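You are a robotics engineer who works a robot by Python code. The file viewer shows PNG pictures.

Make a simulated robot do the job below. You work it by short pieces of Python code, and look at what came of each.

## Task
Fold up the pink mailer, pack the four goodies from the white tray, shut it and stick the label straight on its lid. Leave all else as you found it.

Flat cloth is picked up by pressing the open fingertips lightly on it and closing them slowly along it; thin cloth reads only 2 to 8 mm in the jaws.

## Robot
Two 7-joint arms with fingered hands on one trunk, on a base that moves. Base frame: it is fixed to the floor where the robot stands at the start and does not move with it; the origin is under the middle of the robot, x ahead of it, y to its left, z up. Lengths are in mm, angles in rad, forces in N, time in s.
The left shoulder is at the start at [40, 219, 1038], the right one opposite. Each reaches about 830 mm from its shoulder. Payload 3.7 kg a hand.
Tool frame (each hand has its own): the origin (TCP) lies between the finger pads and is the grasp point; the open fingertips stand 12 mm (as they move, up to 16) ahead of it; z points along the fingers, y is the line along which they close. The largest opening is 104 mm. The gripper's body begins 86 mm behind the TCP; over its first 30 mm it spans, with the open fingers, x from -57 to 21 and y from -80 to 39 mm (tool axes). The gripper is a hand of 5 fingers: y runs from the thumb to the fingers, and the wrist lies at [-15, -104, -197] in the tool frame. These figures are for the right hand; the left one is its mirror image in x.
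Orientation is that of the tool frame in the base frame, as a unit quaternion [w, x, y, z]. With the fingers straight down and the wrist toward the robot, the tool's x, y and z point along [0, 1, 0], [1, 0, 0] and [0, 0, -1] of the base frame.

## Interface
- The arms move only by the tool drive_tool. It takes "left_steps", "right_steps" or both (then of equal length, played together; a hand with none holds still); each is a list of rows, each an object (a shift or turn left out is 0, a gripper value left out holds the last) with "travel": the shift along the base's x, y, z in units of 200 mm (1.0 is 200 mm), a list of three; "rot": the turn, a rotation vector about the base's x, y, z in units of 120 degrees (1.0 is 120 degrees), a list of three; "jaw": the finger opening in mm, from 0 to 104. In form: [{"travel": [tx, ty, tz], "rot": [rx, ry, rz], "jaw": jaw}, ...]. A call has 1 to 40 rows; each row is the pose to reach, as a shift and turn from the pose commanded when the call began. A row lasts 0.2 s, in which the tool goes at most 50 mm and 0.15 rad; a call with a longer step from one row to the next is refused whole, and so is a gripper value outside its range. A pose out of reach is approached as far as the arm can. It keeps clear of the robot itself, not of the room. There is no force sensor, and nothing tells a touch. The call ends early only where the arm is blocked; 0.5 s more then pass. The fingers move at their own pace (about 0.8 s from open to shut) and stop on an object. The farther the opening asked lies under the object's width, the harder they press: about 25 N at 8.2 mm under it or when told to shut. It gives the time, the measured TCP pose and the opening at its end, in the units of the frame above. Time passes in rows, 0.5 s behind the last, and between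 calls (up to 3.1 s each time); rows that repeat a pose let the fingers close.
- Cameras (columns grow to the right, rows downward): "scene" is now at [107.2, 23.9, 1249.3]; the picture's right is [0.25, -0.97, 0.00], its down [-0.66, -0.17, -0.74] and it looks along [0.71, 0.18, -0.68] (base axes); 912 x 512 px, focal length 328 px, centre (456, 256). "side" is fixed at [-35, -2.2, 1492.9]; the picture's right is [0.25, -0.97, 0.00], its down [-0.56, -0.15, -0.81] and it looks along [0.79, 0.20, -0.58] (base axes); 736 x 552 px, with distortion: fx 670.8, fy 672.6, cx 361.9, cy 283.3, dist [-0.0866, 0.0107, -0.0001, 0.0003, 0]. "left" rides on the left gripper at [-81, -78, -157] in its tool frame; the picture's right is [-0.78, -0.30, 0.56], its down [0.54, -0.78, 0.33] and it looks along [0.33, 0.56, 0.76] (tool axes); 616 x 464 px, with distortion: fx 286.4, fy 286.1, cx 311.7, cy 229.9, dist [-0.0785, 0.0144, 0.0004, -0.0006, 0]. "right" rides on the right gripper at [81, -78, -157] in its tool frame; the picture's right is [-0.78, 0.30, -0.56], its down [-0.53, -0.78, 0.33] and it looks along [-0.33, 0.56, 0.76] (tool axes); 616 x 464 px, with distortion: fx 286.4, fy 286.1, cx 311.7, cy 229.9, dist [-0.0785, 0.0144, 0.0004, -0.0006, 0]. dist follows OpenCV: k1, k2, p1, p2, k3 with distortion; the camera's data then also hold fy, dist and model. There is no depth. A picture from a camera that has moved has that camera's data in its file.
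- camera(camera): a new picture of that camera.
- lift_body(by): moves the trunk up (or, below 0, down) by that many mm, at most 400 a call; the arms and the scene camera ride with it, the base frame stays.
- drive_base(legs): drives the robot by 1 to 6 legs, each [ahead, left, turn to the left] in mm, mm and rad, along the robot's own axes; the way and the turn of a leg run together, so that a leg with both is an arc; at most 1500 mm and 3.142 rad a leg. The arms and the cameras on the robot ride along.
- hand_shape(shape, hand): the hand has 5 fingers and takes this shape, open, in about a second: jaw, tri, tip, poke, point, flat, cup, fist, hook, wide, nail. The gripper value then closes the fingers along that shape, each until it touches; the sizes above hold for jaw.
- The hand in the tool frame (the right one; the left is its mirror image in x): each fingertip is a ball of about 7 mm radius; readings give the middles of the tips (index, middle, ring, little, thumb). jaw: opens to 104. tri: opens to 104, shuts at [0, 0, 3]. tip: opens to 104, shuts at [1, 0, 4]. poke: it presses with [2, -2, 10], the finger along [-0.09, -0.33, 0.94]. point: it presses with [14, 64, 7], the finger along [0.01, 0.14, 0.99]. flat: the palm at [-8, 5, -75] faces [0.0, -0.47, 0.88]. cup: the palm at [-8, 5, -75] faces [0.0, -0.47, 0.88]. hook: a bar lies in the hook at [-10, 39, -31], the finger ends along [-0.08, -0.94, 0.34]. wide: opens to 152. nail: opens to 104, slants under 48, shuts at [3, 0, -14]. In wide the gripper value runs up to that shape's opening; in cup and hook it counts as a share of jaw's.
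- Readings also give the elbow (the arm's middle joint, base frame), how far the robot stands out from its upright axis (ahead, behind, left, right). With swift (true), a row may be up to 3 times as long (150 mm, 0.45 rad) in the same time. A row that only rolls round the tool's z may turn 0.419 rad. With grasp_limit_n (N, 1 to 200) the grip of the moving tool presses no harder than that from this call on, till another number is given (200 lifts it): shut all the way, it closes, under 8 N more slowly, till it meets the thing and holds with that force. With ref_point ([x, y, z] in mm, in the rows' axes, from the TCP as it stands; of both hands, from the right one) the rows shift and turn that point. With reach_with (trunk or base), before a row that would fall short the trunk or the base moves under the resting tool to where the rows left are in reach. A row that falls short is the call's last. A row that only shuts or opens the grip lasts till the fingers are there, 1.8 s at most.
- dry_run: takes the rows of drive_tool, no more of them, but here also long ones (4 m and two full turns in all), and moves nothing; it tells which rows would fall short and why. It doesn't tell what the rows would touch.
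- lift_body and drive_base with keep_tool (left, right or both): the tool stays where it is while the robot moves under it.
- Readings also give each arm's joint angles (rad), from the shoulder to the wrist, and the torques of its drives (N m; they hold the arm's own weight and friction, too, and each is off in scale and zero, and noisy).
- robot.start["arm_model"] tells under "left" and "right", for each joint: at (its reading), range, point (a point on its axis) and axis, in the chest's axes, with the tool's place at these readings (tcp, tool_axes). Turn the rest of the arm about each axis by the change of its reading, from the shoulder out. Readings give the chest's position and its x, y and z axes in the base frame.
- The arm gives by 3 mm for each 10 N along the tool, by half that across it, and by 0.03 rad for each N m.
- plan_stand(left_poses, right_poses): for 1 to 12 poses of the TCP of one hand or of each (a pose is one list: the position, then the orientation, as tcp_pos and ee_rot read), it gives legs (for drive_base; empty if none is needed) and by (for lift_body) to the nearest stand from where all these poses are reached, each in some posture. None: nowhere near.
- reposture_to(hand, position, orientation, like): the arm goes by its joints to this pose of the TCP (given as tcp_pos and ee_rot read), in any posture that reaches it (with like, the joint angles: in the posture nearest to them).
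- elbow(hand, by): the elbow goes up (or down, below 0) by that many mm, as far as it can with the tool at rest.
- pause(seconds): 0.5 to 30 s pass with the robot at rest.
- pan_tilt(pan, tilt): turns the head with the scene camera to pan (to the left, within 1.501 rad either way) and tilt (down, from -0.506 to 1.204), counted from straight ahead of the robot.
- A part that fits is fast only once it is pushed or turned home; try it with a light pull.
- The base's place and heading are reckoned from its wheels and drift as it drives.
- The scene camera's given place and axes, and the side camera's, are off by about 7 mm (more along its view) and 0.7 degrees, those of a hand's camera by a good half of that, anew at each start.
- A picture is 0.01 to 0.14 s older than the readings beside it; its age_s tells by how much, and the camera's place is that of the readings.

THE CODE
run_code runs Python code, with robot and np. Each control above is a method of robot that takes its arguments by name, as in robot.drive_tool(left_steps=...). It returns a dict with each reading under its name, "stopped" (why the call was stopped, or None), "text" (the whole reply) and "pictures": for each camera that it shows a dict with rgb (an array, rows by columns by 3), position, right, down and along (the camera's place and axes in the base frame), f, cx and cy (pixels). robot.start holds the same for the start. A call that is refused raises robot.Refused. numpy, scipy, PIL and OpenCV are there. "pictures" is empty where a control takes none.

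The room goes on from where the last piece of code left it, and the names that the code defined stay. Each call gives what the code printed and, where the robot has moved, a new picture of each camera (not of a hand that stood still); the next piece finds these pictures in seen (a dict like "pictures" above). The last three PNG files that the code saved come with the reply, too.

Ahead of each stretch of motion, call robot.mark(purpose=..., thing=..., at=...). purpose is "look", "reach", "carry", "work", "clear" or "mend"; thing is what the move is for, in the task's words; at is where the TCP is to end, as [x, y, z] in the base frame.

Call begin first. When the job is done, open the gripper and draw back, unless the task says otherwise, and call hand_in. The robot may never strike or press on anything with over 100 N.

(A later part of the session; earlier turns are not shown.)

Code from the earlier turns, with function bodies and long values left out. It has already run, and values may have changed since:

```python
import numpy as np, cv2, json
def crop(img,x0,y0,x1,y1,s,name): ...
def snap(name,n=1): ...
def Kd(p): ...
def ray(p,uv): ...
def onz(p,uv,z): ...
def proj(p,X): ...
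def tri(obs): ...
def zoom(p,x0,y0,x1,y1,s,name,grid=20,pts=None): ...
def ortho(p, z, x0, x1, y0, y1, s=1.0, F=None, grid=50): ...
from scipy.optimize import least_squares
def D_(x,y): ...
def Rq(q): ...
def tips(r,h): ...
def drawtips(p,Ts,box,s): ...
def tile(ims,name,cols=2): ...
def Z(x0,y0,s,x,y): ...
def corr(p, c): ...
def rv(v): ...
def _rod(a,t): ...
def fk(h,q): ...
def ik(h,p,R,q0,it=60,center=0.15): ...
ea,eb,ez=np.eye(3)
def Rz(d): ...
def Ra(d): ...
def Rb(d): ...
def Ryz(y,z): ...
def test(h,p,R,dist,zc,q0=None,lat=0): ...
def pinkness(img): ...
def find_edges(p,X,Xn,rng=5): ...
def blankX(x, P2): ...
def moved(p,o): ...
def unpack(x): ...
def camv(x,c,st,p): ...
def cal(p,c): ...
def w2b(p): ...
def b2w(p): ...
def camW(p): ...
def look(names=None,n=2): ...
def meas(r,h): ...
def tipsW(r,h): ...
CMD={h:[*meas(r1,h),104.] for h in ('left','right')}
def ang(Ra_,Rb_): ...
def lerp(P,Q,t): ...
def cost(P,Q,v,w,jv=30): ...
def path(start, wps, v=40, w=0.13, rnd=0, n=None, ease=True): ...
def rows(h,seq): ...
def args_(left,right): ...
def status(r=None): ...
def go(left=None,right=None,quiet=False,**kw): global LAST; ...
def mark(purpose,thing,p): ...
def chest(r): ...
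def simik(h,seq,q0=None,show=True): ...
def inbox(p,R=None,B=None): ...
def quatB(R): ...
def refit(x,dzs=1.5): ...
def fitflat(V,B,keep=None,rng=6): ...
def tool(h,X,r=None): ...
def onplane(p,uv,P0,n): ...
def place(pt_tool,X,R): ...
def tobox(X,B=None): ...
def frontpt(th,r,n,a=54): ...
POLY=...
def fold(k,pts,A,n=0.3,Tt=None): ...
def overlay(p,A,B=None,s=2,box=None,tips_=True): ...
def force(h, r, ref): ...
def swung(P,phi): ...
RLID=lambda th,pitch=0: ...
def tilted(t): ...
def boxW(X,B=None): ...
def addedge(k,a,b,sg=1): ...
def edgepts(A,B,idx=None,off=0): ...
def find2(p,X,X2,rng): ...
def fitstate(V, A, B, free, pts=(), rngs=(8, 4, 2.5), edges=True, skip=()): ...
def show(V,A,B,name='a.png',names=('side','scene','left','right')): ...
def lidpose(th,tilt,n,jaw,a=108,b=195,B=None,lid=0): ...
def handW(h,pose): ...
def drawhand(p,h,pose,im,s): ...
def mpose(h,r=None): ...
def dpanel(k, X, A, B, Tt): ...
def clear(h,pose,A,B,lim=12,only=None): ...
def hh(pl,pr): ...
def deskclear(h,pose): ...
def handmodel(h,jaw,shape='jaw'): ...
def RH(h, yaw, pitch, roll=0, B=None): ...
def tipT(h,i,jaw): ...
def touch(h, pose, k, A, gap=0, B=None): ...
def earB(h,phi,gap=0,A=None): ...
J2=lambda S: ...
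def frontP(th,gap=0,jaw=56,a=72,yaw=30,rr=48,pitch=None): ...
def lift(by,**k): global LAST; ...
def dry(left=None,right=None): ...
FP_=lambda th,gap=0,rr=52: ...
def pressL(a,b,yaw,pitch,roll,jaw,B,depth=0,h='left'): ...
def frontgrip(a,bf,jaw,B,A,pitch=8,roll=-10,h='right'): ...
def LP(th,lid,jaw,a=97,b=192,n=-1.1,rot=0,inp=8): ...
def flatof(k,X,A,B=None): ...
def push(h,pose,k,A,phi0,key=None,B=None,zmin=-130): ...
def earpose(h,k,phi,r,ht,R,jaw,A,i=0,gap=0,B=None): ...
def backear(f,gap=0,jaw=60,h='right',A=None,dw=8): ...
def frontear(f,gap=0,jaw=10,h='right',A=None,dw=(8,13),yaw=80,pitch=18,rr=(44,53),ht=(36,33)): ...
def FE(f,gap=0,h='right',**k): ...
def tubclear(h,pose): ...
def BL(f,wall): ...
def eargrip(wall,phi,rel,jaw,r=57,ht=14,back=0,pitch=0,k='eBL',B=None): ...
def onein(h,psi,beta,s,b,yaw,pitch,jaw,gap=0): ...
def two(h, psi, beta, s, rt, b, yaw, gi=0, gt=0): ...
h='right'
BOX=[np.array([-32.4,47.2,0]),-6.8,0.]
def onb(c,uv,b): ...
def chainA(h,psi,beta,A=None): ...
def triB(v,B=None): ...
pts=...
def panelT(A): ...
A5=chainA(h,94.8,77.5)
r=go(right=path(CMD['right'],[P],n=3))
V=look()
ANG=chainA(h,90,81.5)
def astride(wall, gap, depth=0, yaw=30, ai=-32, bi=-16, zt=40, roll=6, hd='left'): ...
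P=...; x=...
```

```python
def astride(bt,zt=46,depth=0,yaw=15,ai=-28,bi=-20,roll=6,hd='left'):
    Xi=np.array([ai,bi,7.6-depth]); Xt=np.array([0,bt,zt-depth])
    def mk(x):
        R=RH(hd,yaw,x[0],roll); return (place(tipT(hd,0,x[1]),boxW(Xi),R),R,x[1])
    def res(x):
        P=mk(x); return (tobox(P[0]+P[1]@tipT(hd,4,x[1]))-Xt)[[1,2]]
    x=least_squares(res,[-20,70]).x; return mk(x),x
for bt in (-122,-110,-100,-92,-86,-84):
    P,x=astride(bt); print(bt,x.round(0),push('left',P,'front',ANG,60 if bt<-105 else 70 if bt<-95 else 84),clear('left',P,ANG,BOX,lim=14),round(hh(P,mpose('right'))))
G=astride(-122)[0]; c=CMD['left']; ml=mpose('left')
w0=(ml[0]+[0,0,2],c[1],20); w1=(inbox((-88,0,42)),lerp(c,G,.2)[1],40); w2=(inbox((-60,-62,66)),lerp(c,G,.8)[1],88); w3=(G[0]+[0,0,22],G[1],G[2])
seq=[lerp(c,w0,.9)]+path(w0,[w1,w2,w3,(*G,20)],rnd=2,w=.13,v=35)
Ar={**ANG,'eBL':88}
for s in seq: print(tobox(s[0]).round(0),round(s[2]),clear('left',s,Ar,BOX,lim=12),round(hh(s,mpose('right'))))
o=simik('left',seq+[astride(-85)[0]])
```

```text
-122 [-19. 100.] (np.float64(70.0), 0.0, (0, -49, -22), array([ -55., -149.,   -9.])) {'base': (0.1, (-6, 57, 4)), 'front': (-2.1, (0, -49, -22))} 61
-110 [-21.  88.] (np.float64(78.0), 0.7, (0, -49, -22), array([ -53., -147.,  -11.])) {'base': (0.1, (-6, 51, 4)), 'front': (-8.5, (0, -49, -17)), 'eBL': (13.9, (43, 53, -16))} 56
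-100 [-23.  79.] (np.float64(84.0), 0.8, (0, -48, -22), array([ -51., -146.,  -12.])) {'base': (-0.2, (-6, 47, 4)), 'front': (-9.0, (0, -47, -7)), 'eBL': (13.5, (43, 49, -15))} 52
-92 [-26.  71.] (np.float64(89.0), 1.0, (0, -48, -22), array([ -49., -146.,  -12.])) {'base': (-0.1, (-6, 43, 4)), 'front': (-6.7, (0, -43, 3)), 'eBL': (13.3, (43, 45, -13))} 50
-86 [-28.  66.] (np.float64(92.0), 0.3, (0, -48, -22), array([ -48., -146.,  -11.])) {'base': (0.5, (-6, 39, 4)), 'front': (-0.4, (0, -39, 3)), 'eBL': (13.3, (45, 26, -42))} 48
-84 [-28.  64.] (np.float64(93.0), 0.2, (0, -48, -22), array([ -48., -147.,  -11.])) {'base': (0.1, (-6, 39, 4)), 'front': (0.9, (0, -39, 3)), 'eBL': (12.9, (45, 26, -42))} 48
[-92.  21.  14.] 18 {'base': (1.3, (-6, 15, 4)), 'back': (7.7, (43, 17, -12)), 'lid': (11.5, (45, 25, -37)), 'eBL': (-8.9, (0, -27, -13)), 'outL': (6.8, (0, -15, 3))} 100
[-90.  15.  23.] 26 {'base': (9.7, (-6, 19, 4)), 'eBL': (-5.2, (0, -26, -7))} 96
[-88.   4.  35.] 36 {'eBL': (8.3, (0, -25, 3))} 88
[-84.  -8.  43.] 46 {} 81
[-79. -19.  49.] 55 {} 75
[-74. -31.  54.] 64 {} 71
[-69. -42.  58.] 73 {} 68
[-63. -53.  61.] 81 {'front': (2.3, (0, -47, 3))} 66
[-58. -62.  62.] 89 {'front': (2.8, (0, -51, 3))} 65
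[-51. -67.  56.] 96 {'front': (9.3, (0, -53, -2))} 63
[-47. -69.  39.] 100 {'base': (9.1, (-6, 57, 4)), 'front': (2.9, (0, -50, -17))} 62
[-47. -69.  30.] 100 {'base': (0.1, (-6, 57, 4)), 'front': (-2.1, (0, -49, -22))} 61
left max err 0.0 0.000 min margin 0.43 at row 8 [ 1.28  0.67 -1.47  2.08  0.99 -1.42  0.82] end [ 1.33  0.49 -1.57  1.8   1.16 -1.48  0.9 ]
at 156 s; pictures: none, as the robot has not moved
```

```python
kw=dict(bi=-27,zt=42,yaw=14)
G=astride(-131,**kw)[0]; print(G[2],clear('left',G,ANG,BOX,lim=14))
w1=(inbox((-88,0,44)),lerp(c,G,.2)[1],42); w2=(inbox((-58,-76,76)),lerp(c,G,.85)[1],96); w3=(G[0]+[0,-2,22],G[1],G[2])
seq=[lerp(c,w0,.9)]+path(w0,[w1,w2,w3,(*G,20)],rnd=2,w=.13,v=35)
cl=[clear('left',s,Ar,BOX,lim=12,only=['front','eFL','inR']) for s in seq]; print(cl)
Gp=astride(-131,depth=9,**kw)[0]
seq+=[lerp(G,Gp,.6),Gp]
Rp=(CMD['right'][0]+[0,0,-2.5],CMD['right'][1],CMD['right'][2])
if min([v[0] for d in cl for v in d.values()]+[9])>1.5 and G[2]<=104:
    mark('reach','front wall of the pink mailer',G[0])
    r=go(left=seq,right=[Rp]*len(seq))
    V=look(); A4,B4=fitstate(V,{**ANG,'eBL':88,'back':80},BOX,['x','y','yaw','back','lid'],rngs=(10,6,3,2.5),skip=('front','eFR','eFL','eBR','eBL','inR','outR','spR')); show(V,A4,B4,'a.png')
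```

```text
99.94990558051906 {'base': (0.1, (-6, 57, 4)), 'front': (4.4, (0, -48, -28))}
[{}, {}, {}, {}, {}, {}, {'front': (8.0, (0, -45, 3))}, {'front': (6.1, (0, -51, 3))}, {}, {}, {'front': (9.8, (0, -49, -22))}, {'front': (4.4, (0, -48, -28))}]
left p [-87.5 -23.6  25.5] err [0.  0.5 6.1] rot err [ 1.2 -0.5  0.4] gap 93.6 q [ 1.29  0.6  -1.62  2.09  0.88 -1.44  1.14]
   tips [[-5.3, 56.3, 3.8], [10.6, 54.8, 4.0], [28.2, 57.9, 0.0], [42.2, 54.7, -18.5], [0.2, -57.1, 2.2]] tq [7.37, 0.36, 1.91, -0.04, 0.07, 0.26, 0.04]
right p [60.6 24.8 68.9] err [-0.6  2.7  5. ] rot err [ 0.3  0.5 -0.3] gap 56.3 q [ 0.53  0.69 -0.63  1.79  1.73 -0.99 -0.95]
   tips [[6.3, 34.7, 4.1], [-11.0, 36.1, 4.1], [-27.8, 36.6, 0.2], [-41.0, 38.5, -11.3], [-0.5, -36.5, 3.7]] tq [10.52, 5.68, 1.47, 2.03, -0.45, 0.13, -0.01]
t 158.9 stopped None chest [211.9, -249.0, 1208.5]
fit {'x': -33.3, 'y': 47.7, 'yaw': -6.1, 'back': 82.1, 'lid': -14.6} {'dustR': 53, 'tuck': 120, 'dustL': 74, 'inL': 34} pts
at 161 s; pictures: scene, left, side, a.png
```

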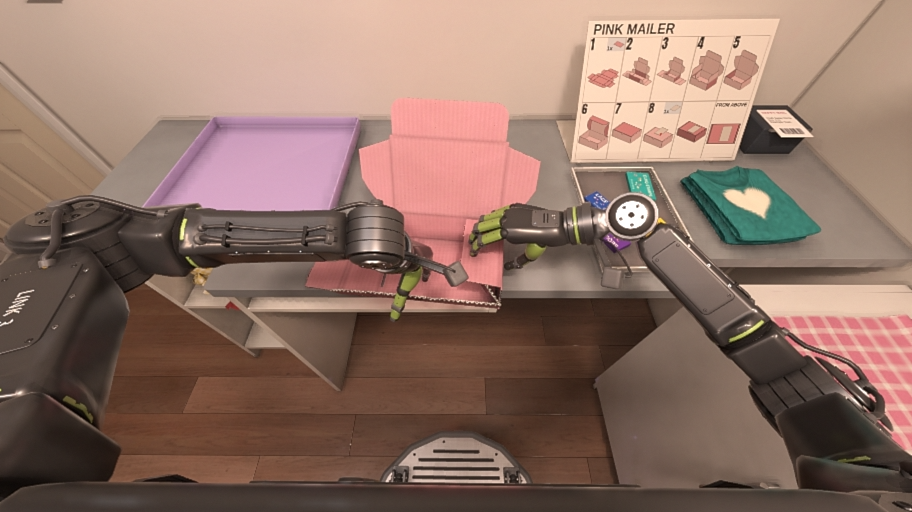

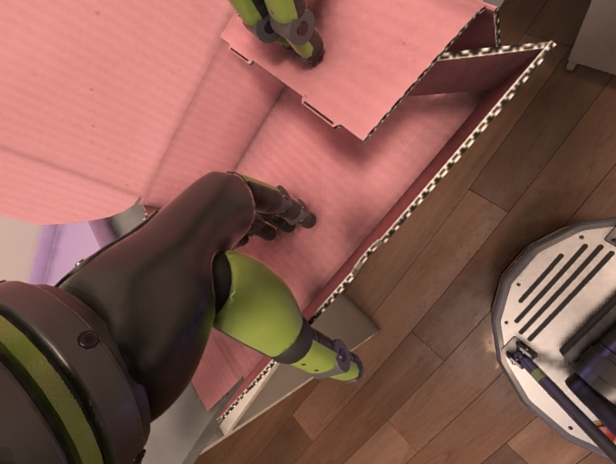

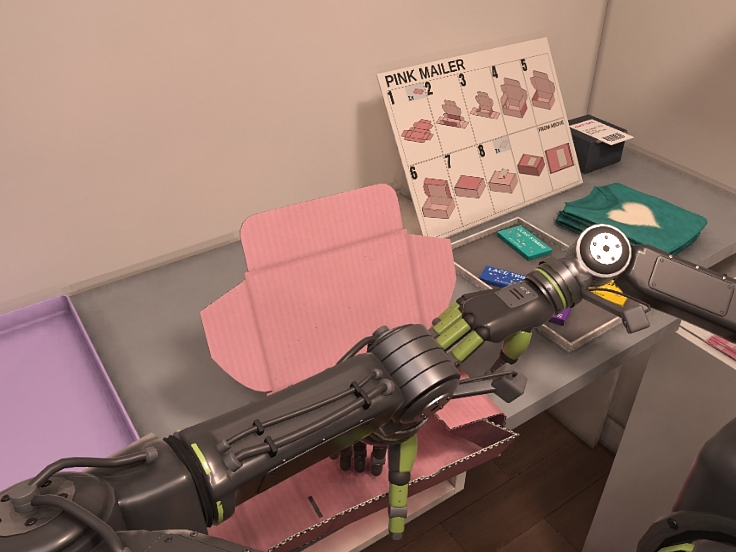

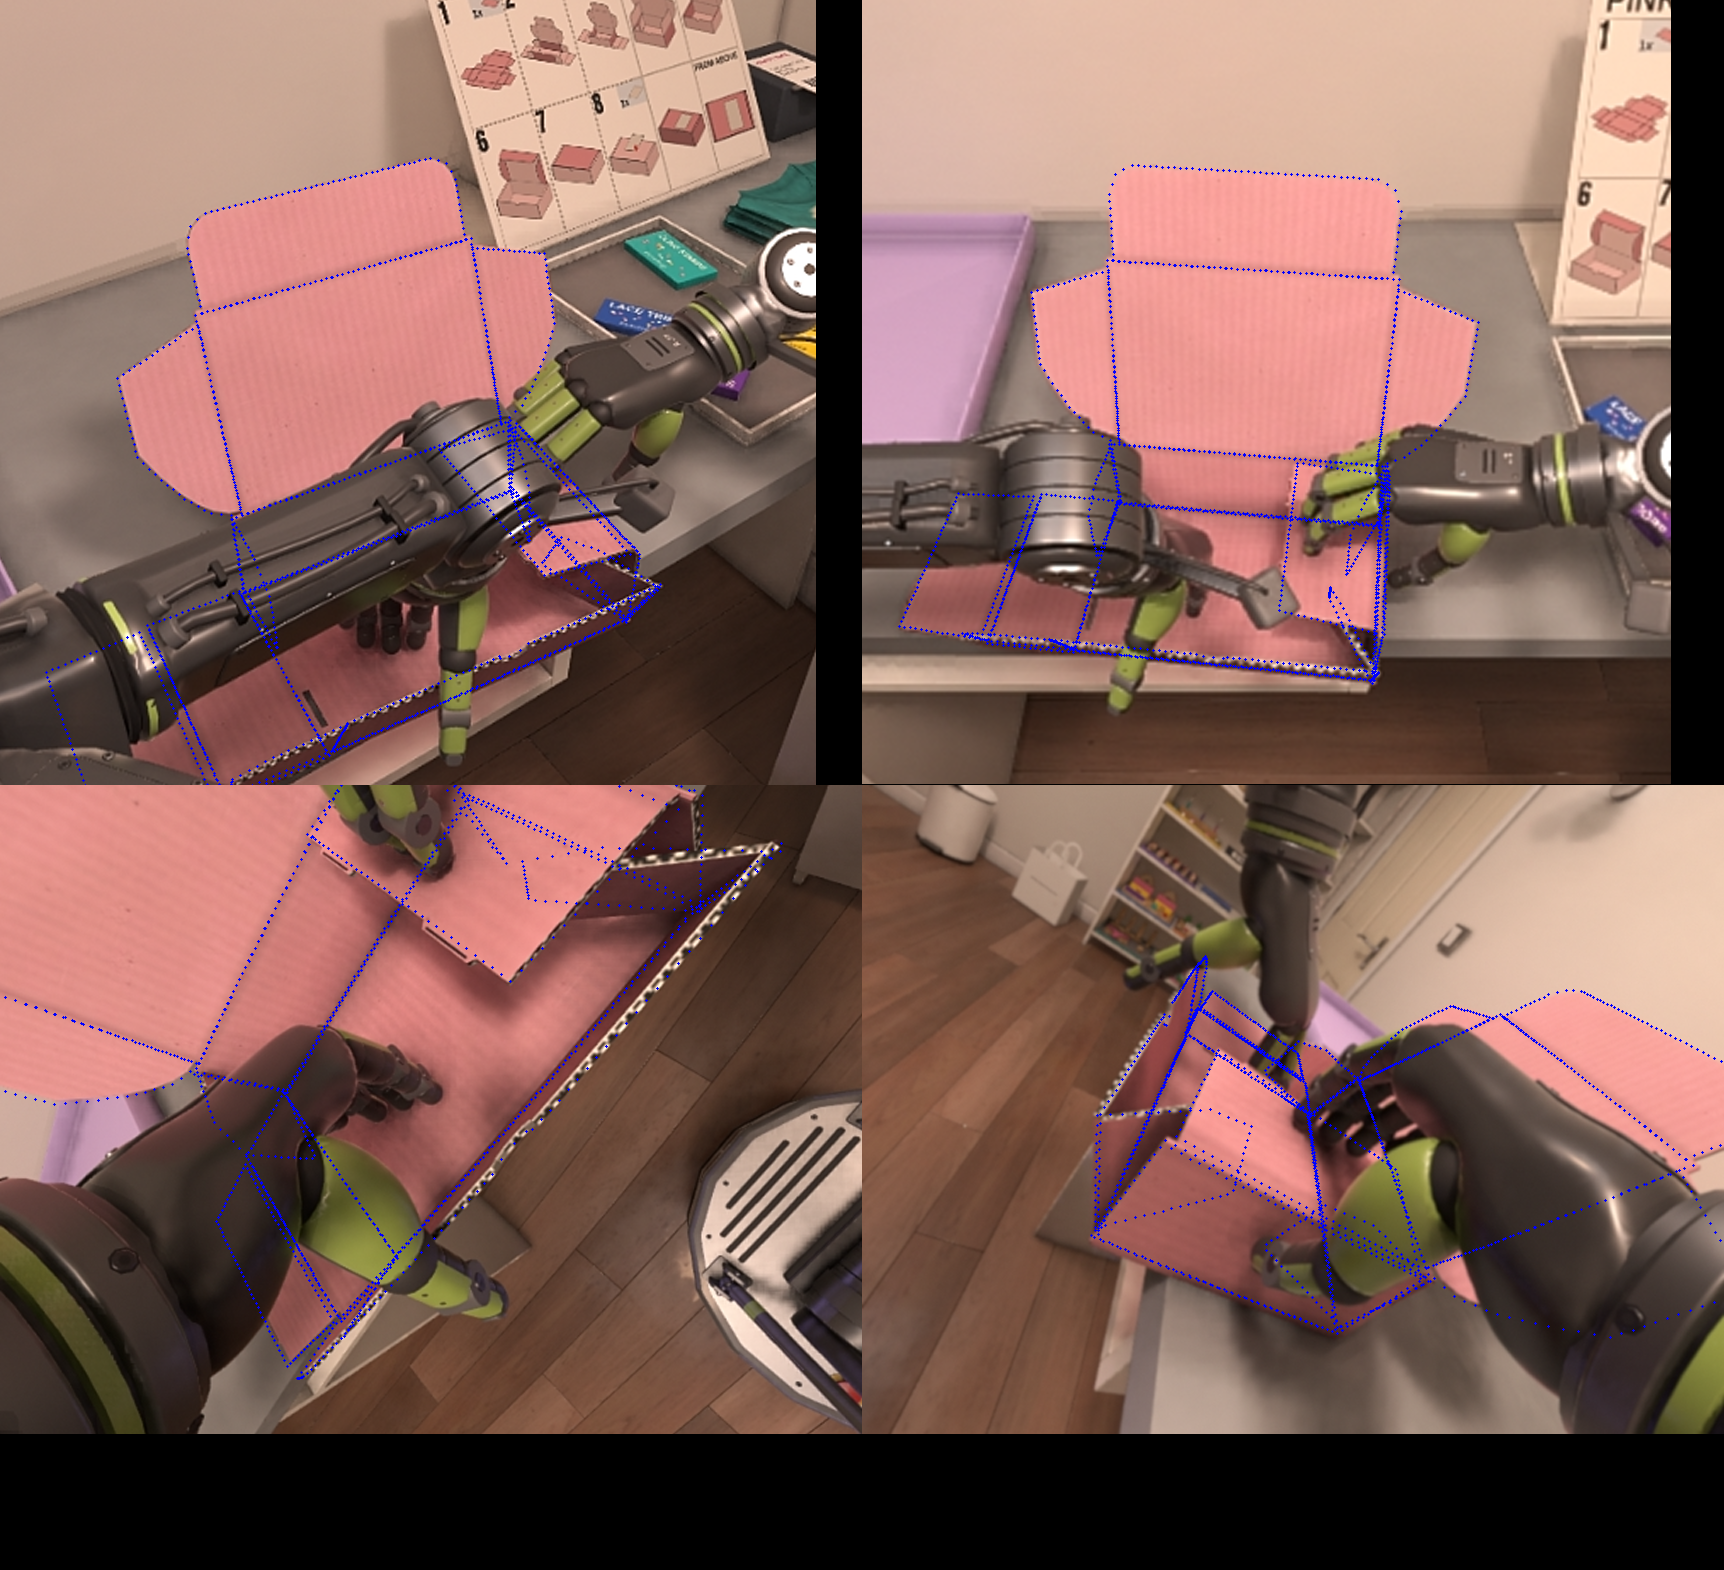

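```python
BOX0=BOX
seq=[astride(bt,depth=10.5,**kw)[0] for bt in (-122,-112,-103,-95,-89,-86.5)]
print([ (tobox(s[0]).round(0),round(s[2])) for s in seq])
mark('work','front wall of the pink mailer',seq[-1][0])
r=go(left=seq)
V=look(); A4,B4=fitstate(V,{**ANG,'eBL':88,'back':82,'front':89,'eFR':100},B4,['x','y','yaw','back','lid'],rngs=(10,6,3,2.5),skip=('front','eFR','eFL','eBR','eBL','inR','outR','spR')); show(V,A4,B4,'a.png')
print([tobox(t,B4).round(1) for t in tipsW(r,'left')],[tobox(t,B4).round(1) for t in tipsW(r,'right')])
```

```text
[(array([-45., -73.,  18.]), 91), (array([-44., -68.,  18.]), 81), (array([-43., -63.,  18.]), 73), (array([-42., -59.,  18.]), 65), (array([-41., -56.,  18.]), 60), (array([-41., -54.,  18.]), 58)]
left p [-78.6  -3.   23. ] err [ 0.5 -0.9  5.3] rot err [ 0.6 -0.1  0. ] gap 50.1 q [ 1.33  0.49 -1.6   1.83  1.13 -1.46  0.96]
   tips [[-6.6, 25.0, 2.7], [11.0, 30.9, 3.3], [27.6, 35.8, 0.2], [41.6, 39.0, -12.5], [-0.3, -37.9, 3.7]] tq [10.13, -0.11, 2.93, -1.54, -1.24, 0.88, 0.19]
right p [61.6 24.4 66.8] err [0.3 2.2 2.9] rot err [ 0.1  0.2 -0.3] gap 55.4 q [ 0.53  0.69 -0.63  1.79  1.73 -0.99 -0.95]
   tips [[6.3, 34.7, 4.1], [-12.0, 33.6, 3.7], [-27.8, 36.6, 0.2], [-41.0, 38.5, -11.3], [-0.5, -36.5, 3.7]] tq [11.33, 3.48, 2.28, 3.05, 0.97, 0.52, -0.01]
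t 162.2 stopped None chest [212.2, -249.3, 1209.0]
fit {'x': -30.6, 'y': 52.2, 'yaw': -8.9, 'back': 76.2, 'lid': -12.8} {'dustR': 54, 'tuck': 115, 'dustL': 54, 'inL': 46} pts 
[array([-28.5, -42.9,   8.7]), array([-44.5, -33.6,   7.2]), array([-59. , -23.8,   9.3]), array([-69.4, -12.2,  20.4]), array([-46.2, -96.7,  36.8])] [array([ 63. , -19.4,  79.9]), array([64.2, -1.1, 79.7]), array([63.3, 14.7, 84.3]), array([67.2, 27.8, 95.3]), array([125.7, -12.7,  46. ])]
at 163 s; pictures: scene, left, side, a.png
```

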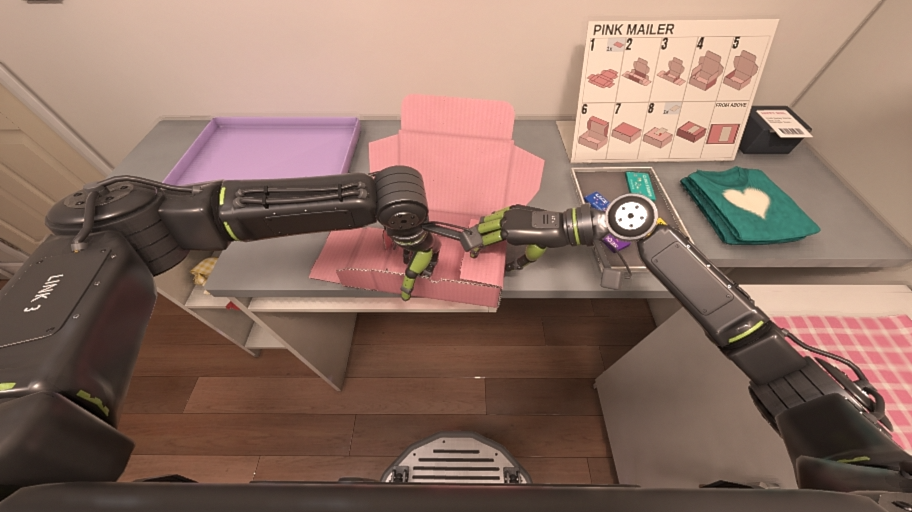

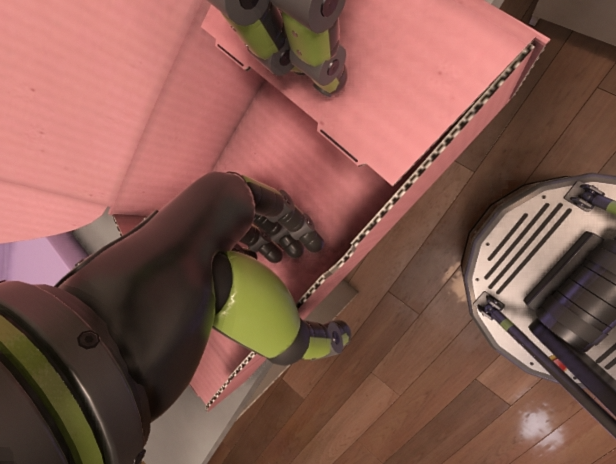

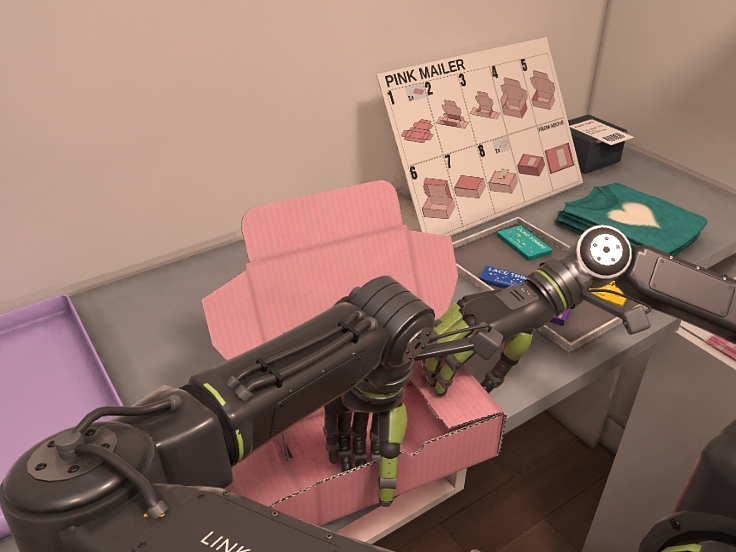

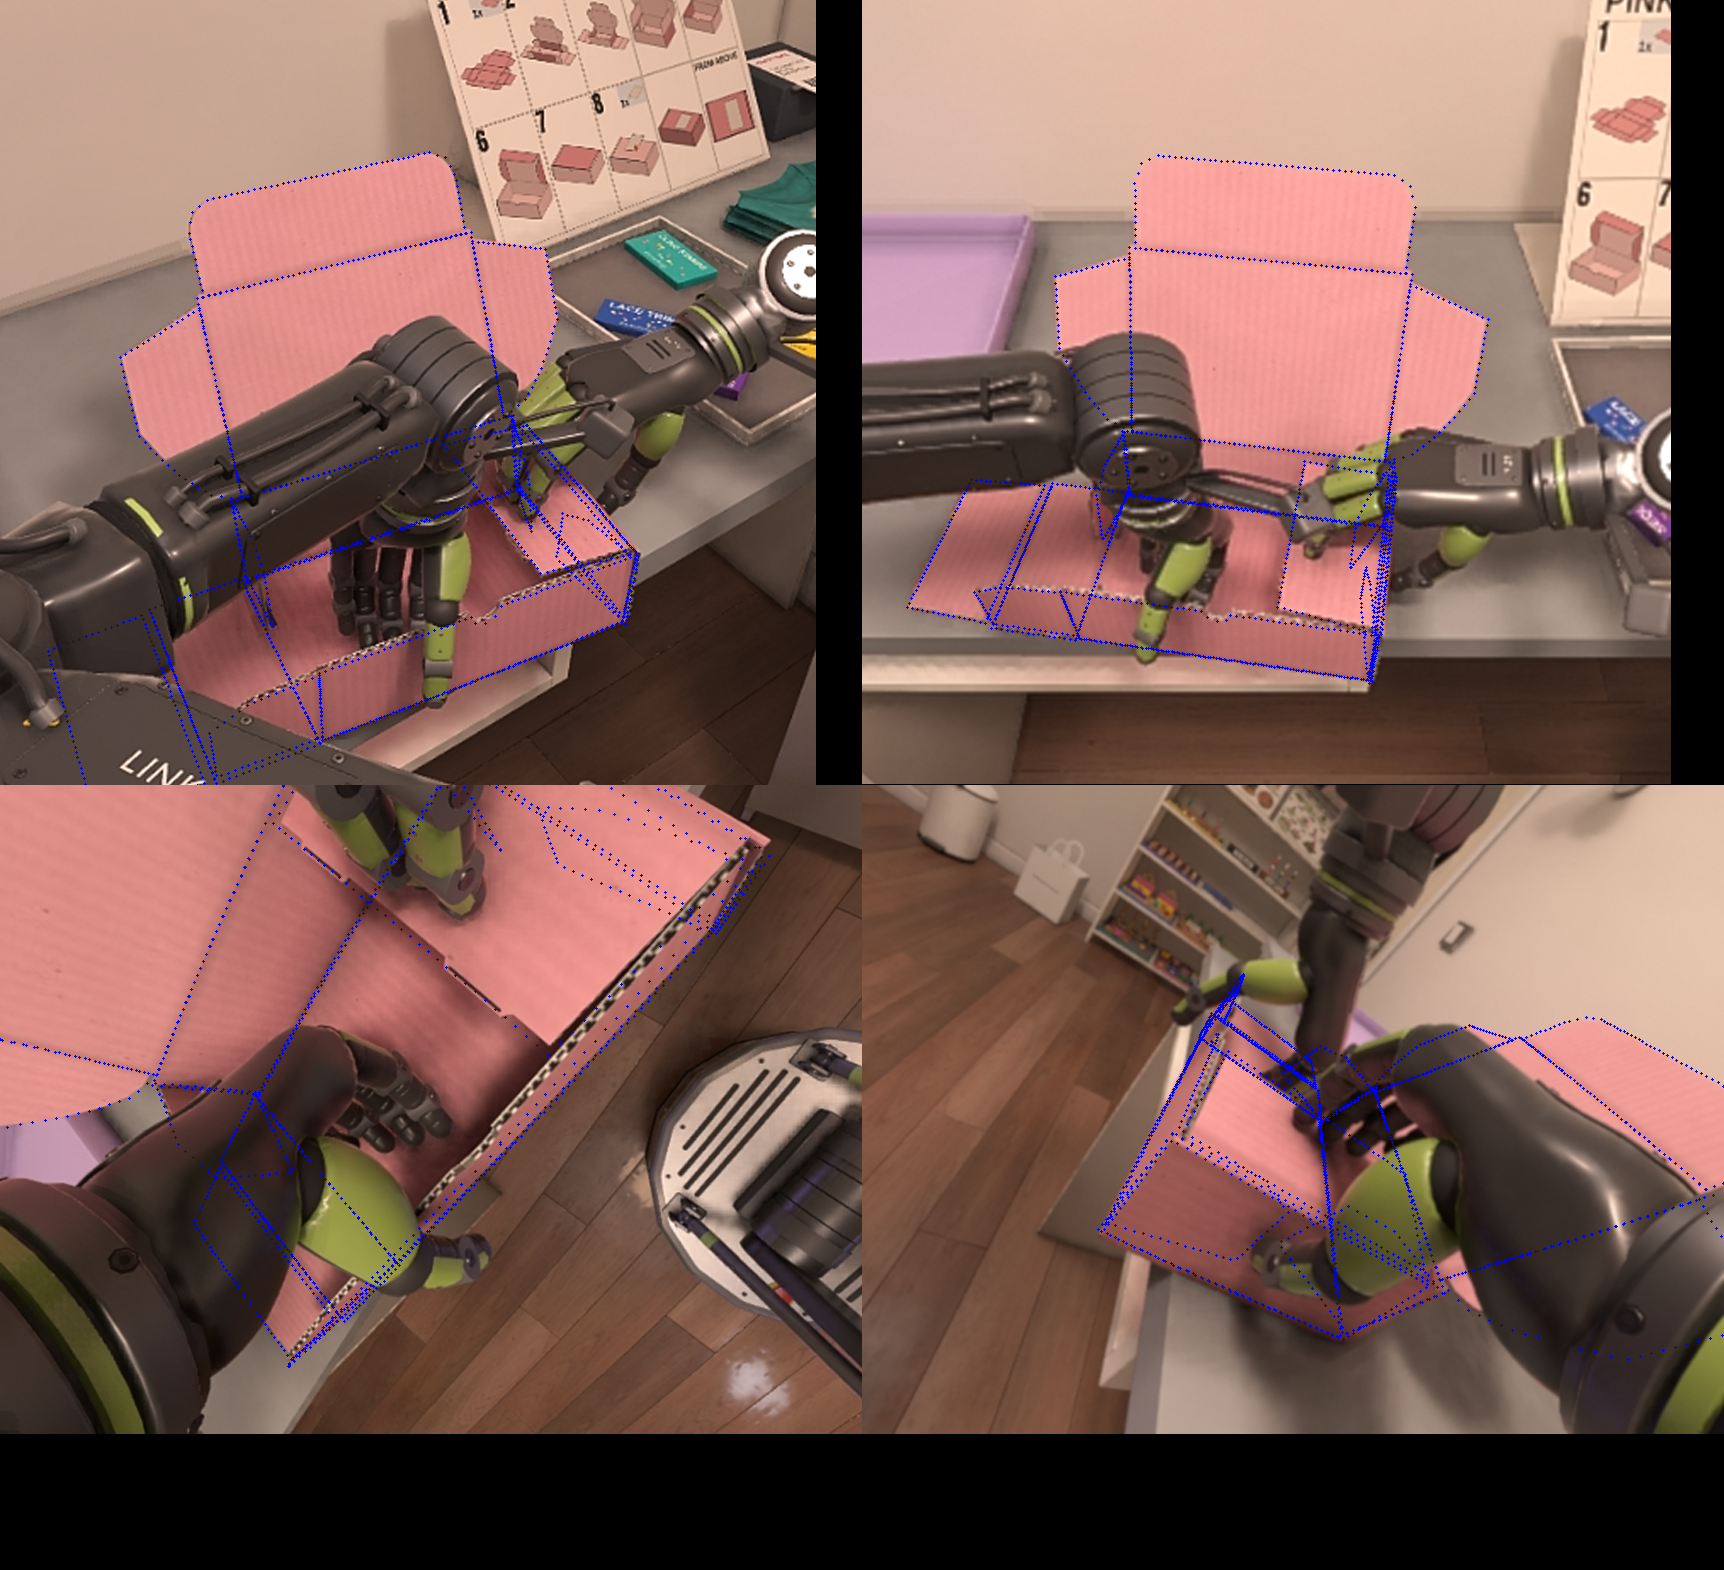

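```python
def bright(p,g=.55): return (255*(p['rgb']/255.)**g).astype(np.uint8)
zoom(bright(V['left']),170,0,400,200,5,'a.png'); zoom(bright(V['scene']),440,190,540,320,8,'b.png'); zoom(V['right'],160,170,460,410,4,'c.png')
for f in (100,110,120,130,140,150):
    A={**A4,'eBR':f}; print(f,proj(V['left'],boxW(fold('eBR',[(182,78.5),(182,124),(112.5,77.5)],A),B4)).round(0).tolist(), fold('eBR',[(158,137)],A,n=-1.1).round(1))
```

```text
100 [[375.0, 32.0], [333.0, -27.0], [320.0, -18.0]] [[105.5  45.6  71.5]]
110 [[358.0, 48.0], [314.0, -5.0], [320.0, -18.0]] [[97.8 47.6 71.1]]
120 [[342.0, 60.0], [295.0, 13.0], [320.0, -18.0]] [[90.5 50.8 70.3]]
130 [[325.0, 70.0], [277.0, 27.0], [320.0, -18.0]] [[84.  55.2 69.2]]
140 [[310.0, 76.0], [260.0, 36.0], [320.0, -18.0]] [[78.3 60.6 67.9]]
150 [[296.0, 78.0], [246.0, 41.0], [320.0, -19.0]] [[73.7 66.9 66.3]]
at 163 s; pictures: a.png, b.png, c.png
```

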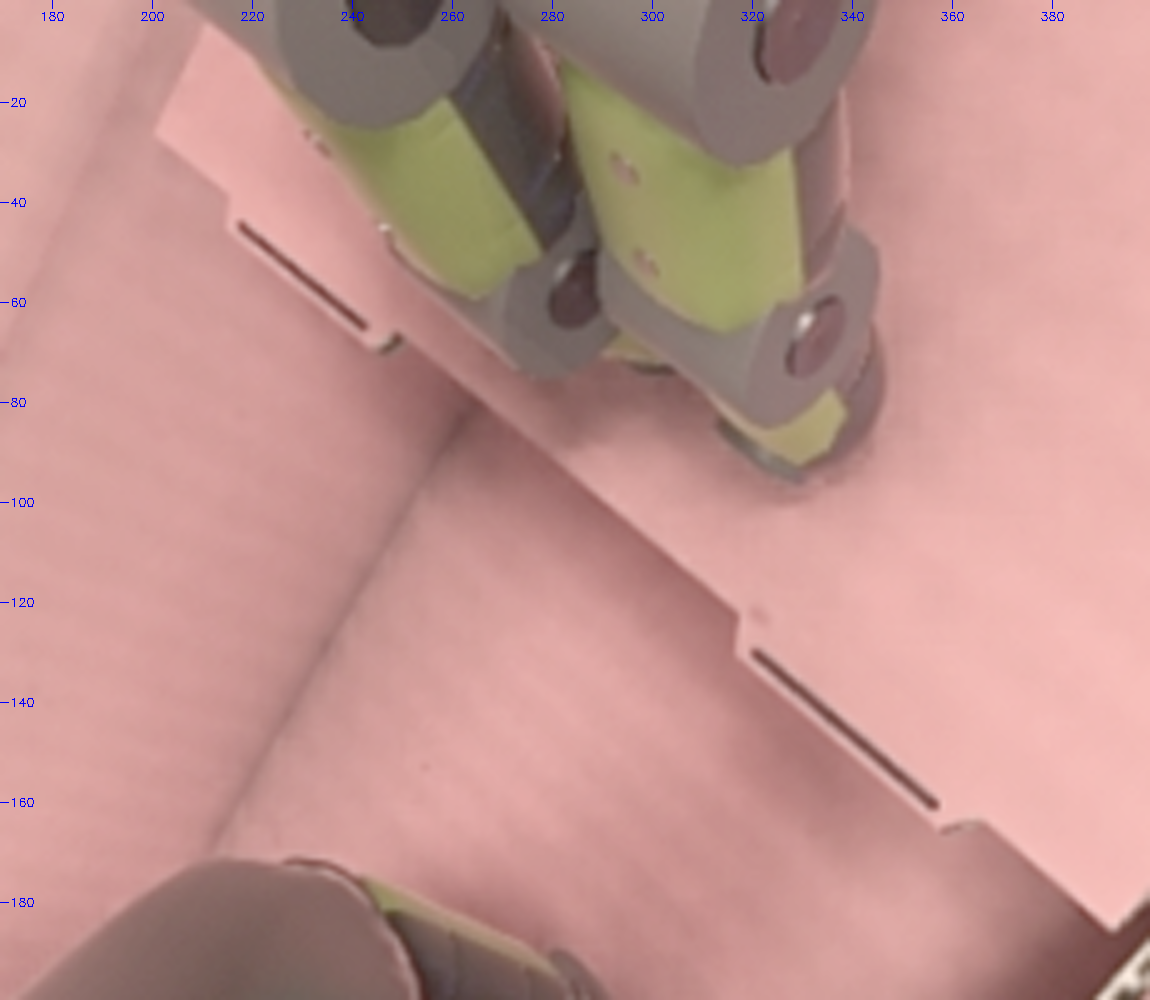

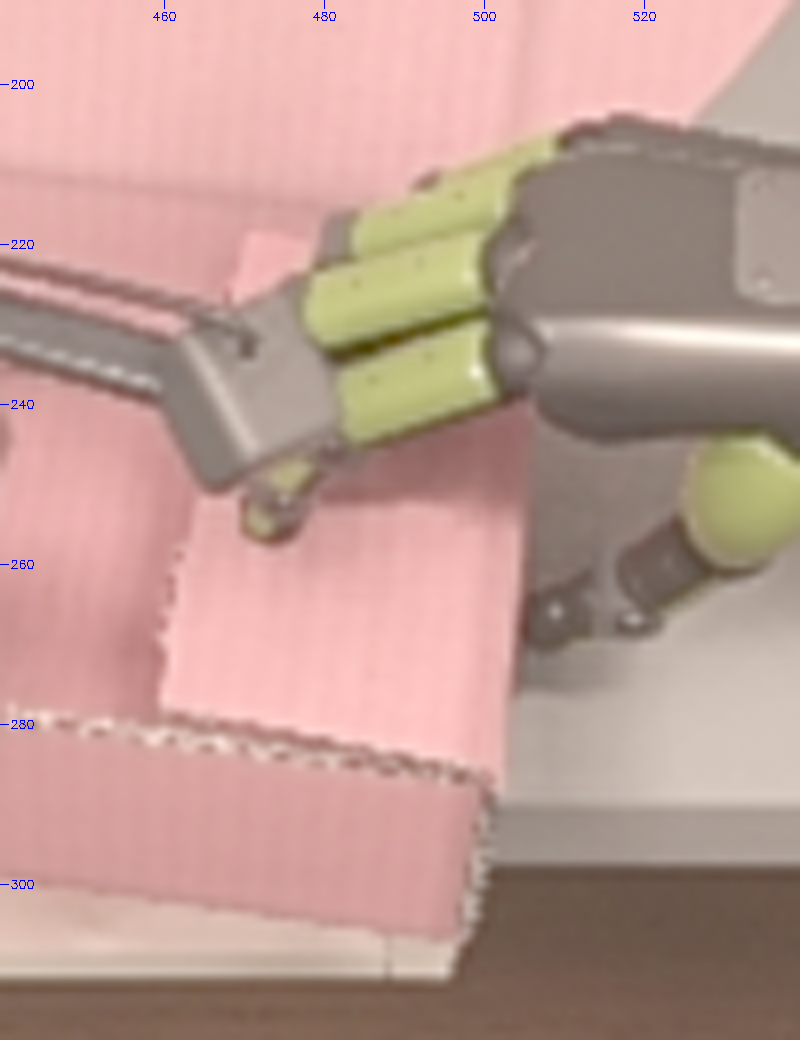

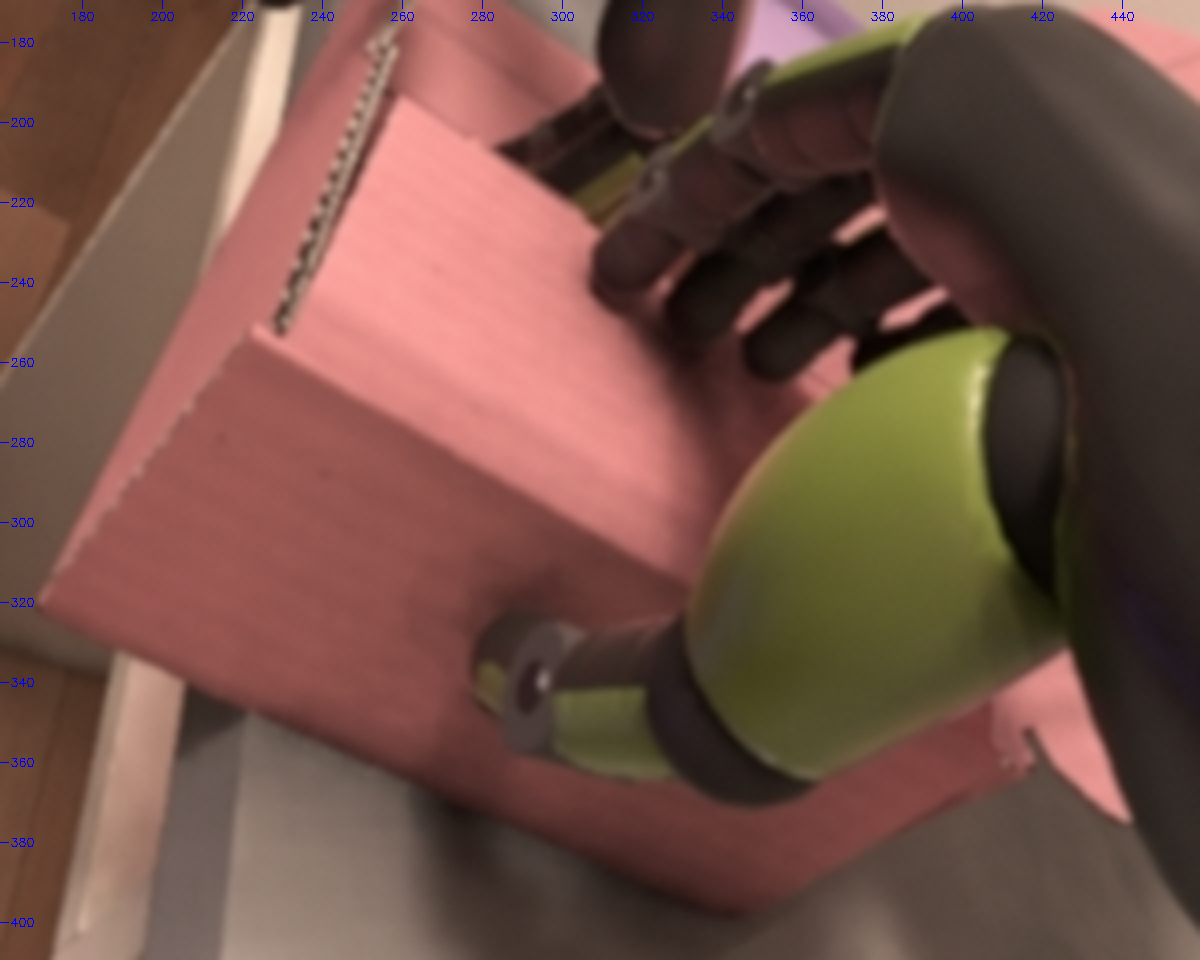

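```python
pts=[('right','outR',(115,-75.5),(169.5,320)),('right','outR',(115,75.5),(346,397)),('right','outR',(183.2,-75.5),(222.5,251)),('right','inR',(256.5,-68),(259,193)),('left','inR',(256.5,68),(201,26)),('left','inR',(256.5,-68),(393,186)),('left','outR',(183.2,-75.5),(549,39)),
 ('side','base',(115,-74),(498.5,456)),('side','outR',(183.2,-75.5),(505,414)),('scene','base',(115,-74),(497,307)),('scene','inR',(256.5,68),(470.5,218.5))]
A5,B5=fitstate(V,chainA(h,89,85,A4),B4,['x','y','yaw','back','lid','outR','inR'],pts=pts,rngs=(4,3,2.5),skip=('front','eFR','eFL','eBR','eBL','inR','outR','spR')); show(V,A5,B5,'a.png')
print([flatof('inR',t,A5,B5).round(1) for t in tipsW(r,'right')],flatof('outR',tipsW(r,'right')[4],A5,B5).round(1))
```

```text
fit {'x': -30.0, 'y': 53.4, 'yaw': -8.7, 'back': 78.1, 'lid': -15.0, 'outR': 88.5, 'inR': 86.5} {'dustR': 54, 'tuck': 115, 'dustL': 54, 'inL': 46} pts [ 0.6 -0.1 -1.1  0.2  0.1  3.3  0.9  2.5 -1.   0.5  0.4  0.2  3.5  0.8
 -1.  -2.1  1.7  0.7  0.9 -0.2  0.5 -0.1]
[array([238.6, -20.9,  -8.7]), array([237.3,  -2.7,  -8.7]), array([238.6,  13. , -13.1]), array([235.6,  26.1, -24.4]), array([173.6, -14.4,  19.6])] [162.1 -14.4  -9.5]
at 163 s; pictures: a.png
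```

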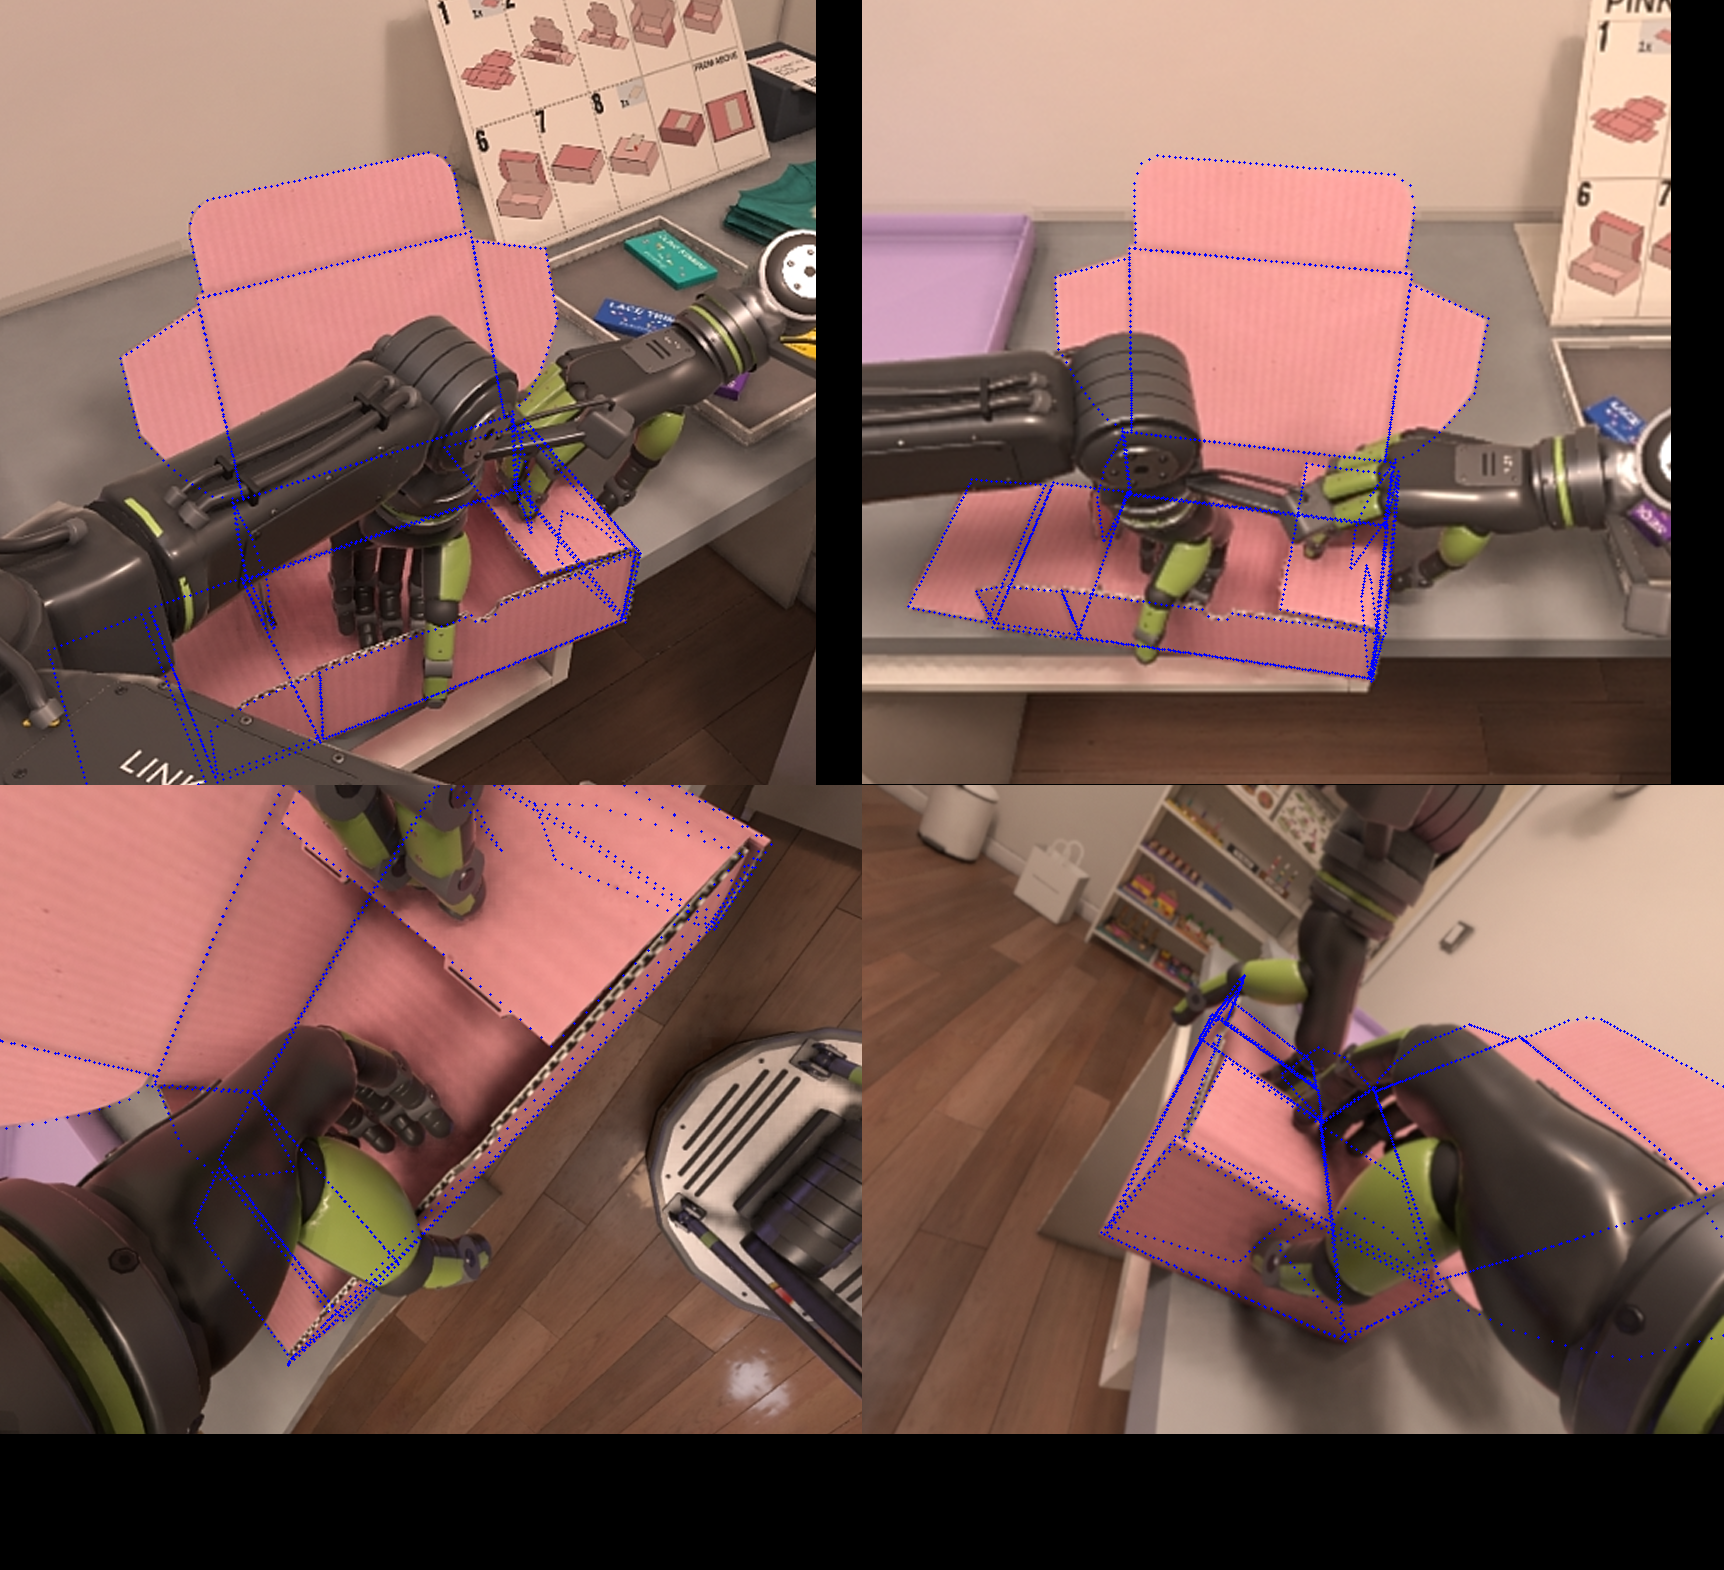

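```python
BOX=B5; ANG={**A5,'eBR':120,'eFR':92,'front':90}
c=CMD['right']; th=c[0]+c[1]@tipT('right',4,c[2])
def rotabout(P,X,axis,deg,shift=(0,0,0)):
    Q=rv(np.array(axis,float)*np.radians(deg)); return (X+Q@(P[0]-X)+np.array(shift,float),Q@P[1],P[2])
ax=Rz(BOX[1])@eb
seq=[rotabout(c,th,ax,-d,shift=Rz(BOX[1])@np.array([s_,0,-z])) for d,s_,z in ((3,1,1),(6,2,2),(8.5,3,3))]
print([tobox(s[0]+s[1]@tipT('right',0,s[2])).round(1) for s in [c]+seq])
mark('work','right inner wall of the pink mailer',seq[-1][0])
r=go(right=seq)
V=look(); A4,B4=fitstate(V,ANG,BOX,['back','lid'],rngs=(10,6,3,2.5),skip=('front','eFR','eFL','eBR','eBL','inR','outR','spR')); show(V,chainA(h,88,95,A4),B4,'a.png')
print([tobox(t).round(1) for t in tipsW(r,'right')])
```

```text
[array([ 61.9, -23.1,  77.2]), array([ 61.3, -23.1,  72.9]), array([ 60.8, -23.1,  68.5]), array([ 60.8, -23.1,  64.6])]
left p [-77.6  -5.4  26.5] err [ 1.5 -3.4  8.8] rot err [ 0.9 -0.5  0. ] gap 57.8 q [ 1.34  0.49 -1.6   1.84  1.13 -1.46  0.96]
   tips [[-6.0, 34.4, 3.7], [11.4, 37.6, 3.6], [27.8, 37.1, -0.5], [41.6, 39.0, -12.5], [0.5, -37.1, 3.0]] tq [7.02, 0.25, 1.04, -2.76, -1.48, 1.24, 0.15]
right p [61.5 22.6 62.6] err [-0.3  0.5  6.3] rot err [0.4 0.6 0.2] gap 56.9 q [ 0.64  0.7  -0.73  1.81  1.61 -1.04 -0.8 ]
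   tips [[6.3, 34.7, 4.1], [-11.9, 36.7, 2.8], [-27.8, 36.6, 0.2], [-41.0, 38.5, -11.3], [-0.5, -36.5, 3.7]] tq [11.62, 4.57, 2.09, 2.2, -0.28, 0.55, -0.09]
t 163.6 stopped None chest [209.8, -250.3, 1207.2]
fit {'back': 78.9, 'lid': -15.2} {'dustR': 54, 'tuck': 107, 'dustL': 65, 'inL': 48} pts 
[array([ 61.1, -23. ,  70.9]), array([59.7, -4.8, 72.9]), array([60.7, 11. , 75.4]), array([62.9, 24.2, 86.9]), array([127.9, -16. ,  46.3])]
at 164 s; pictures: scene, right, left, side, a.png
```

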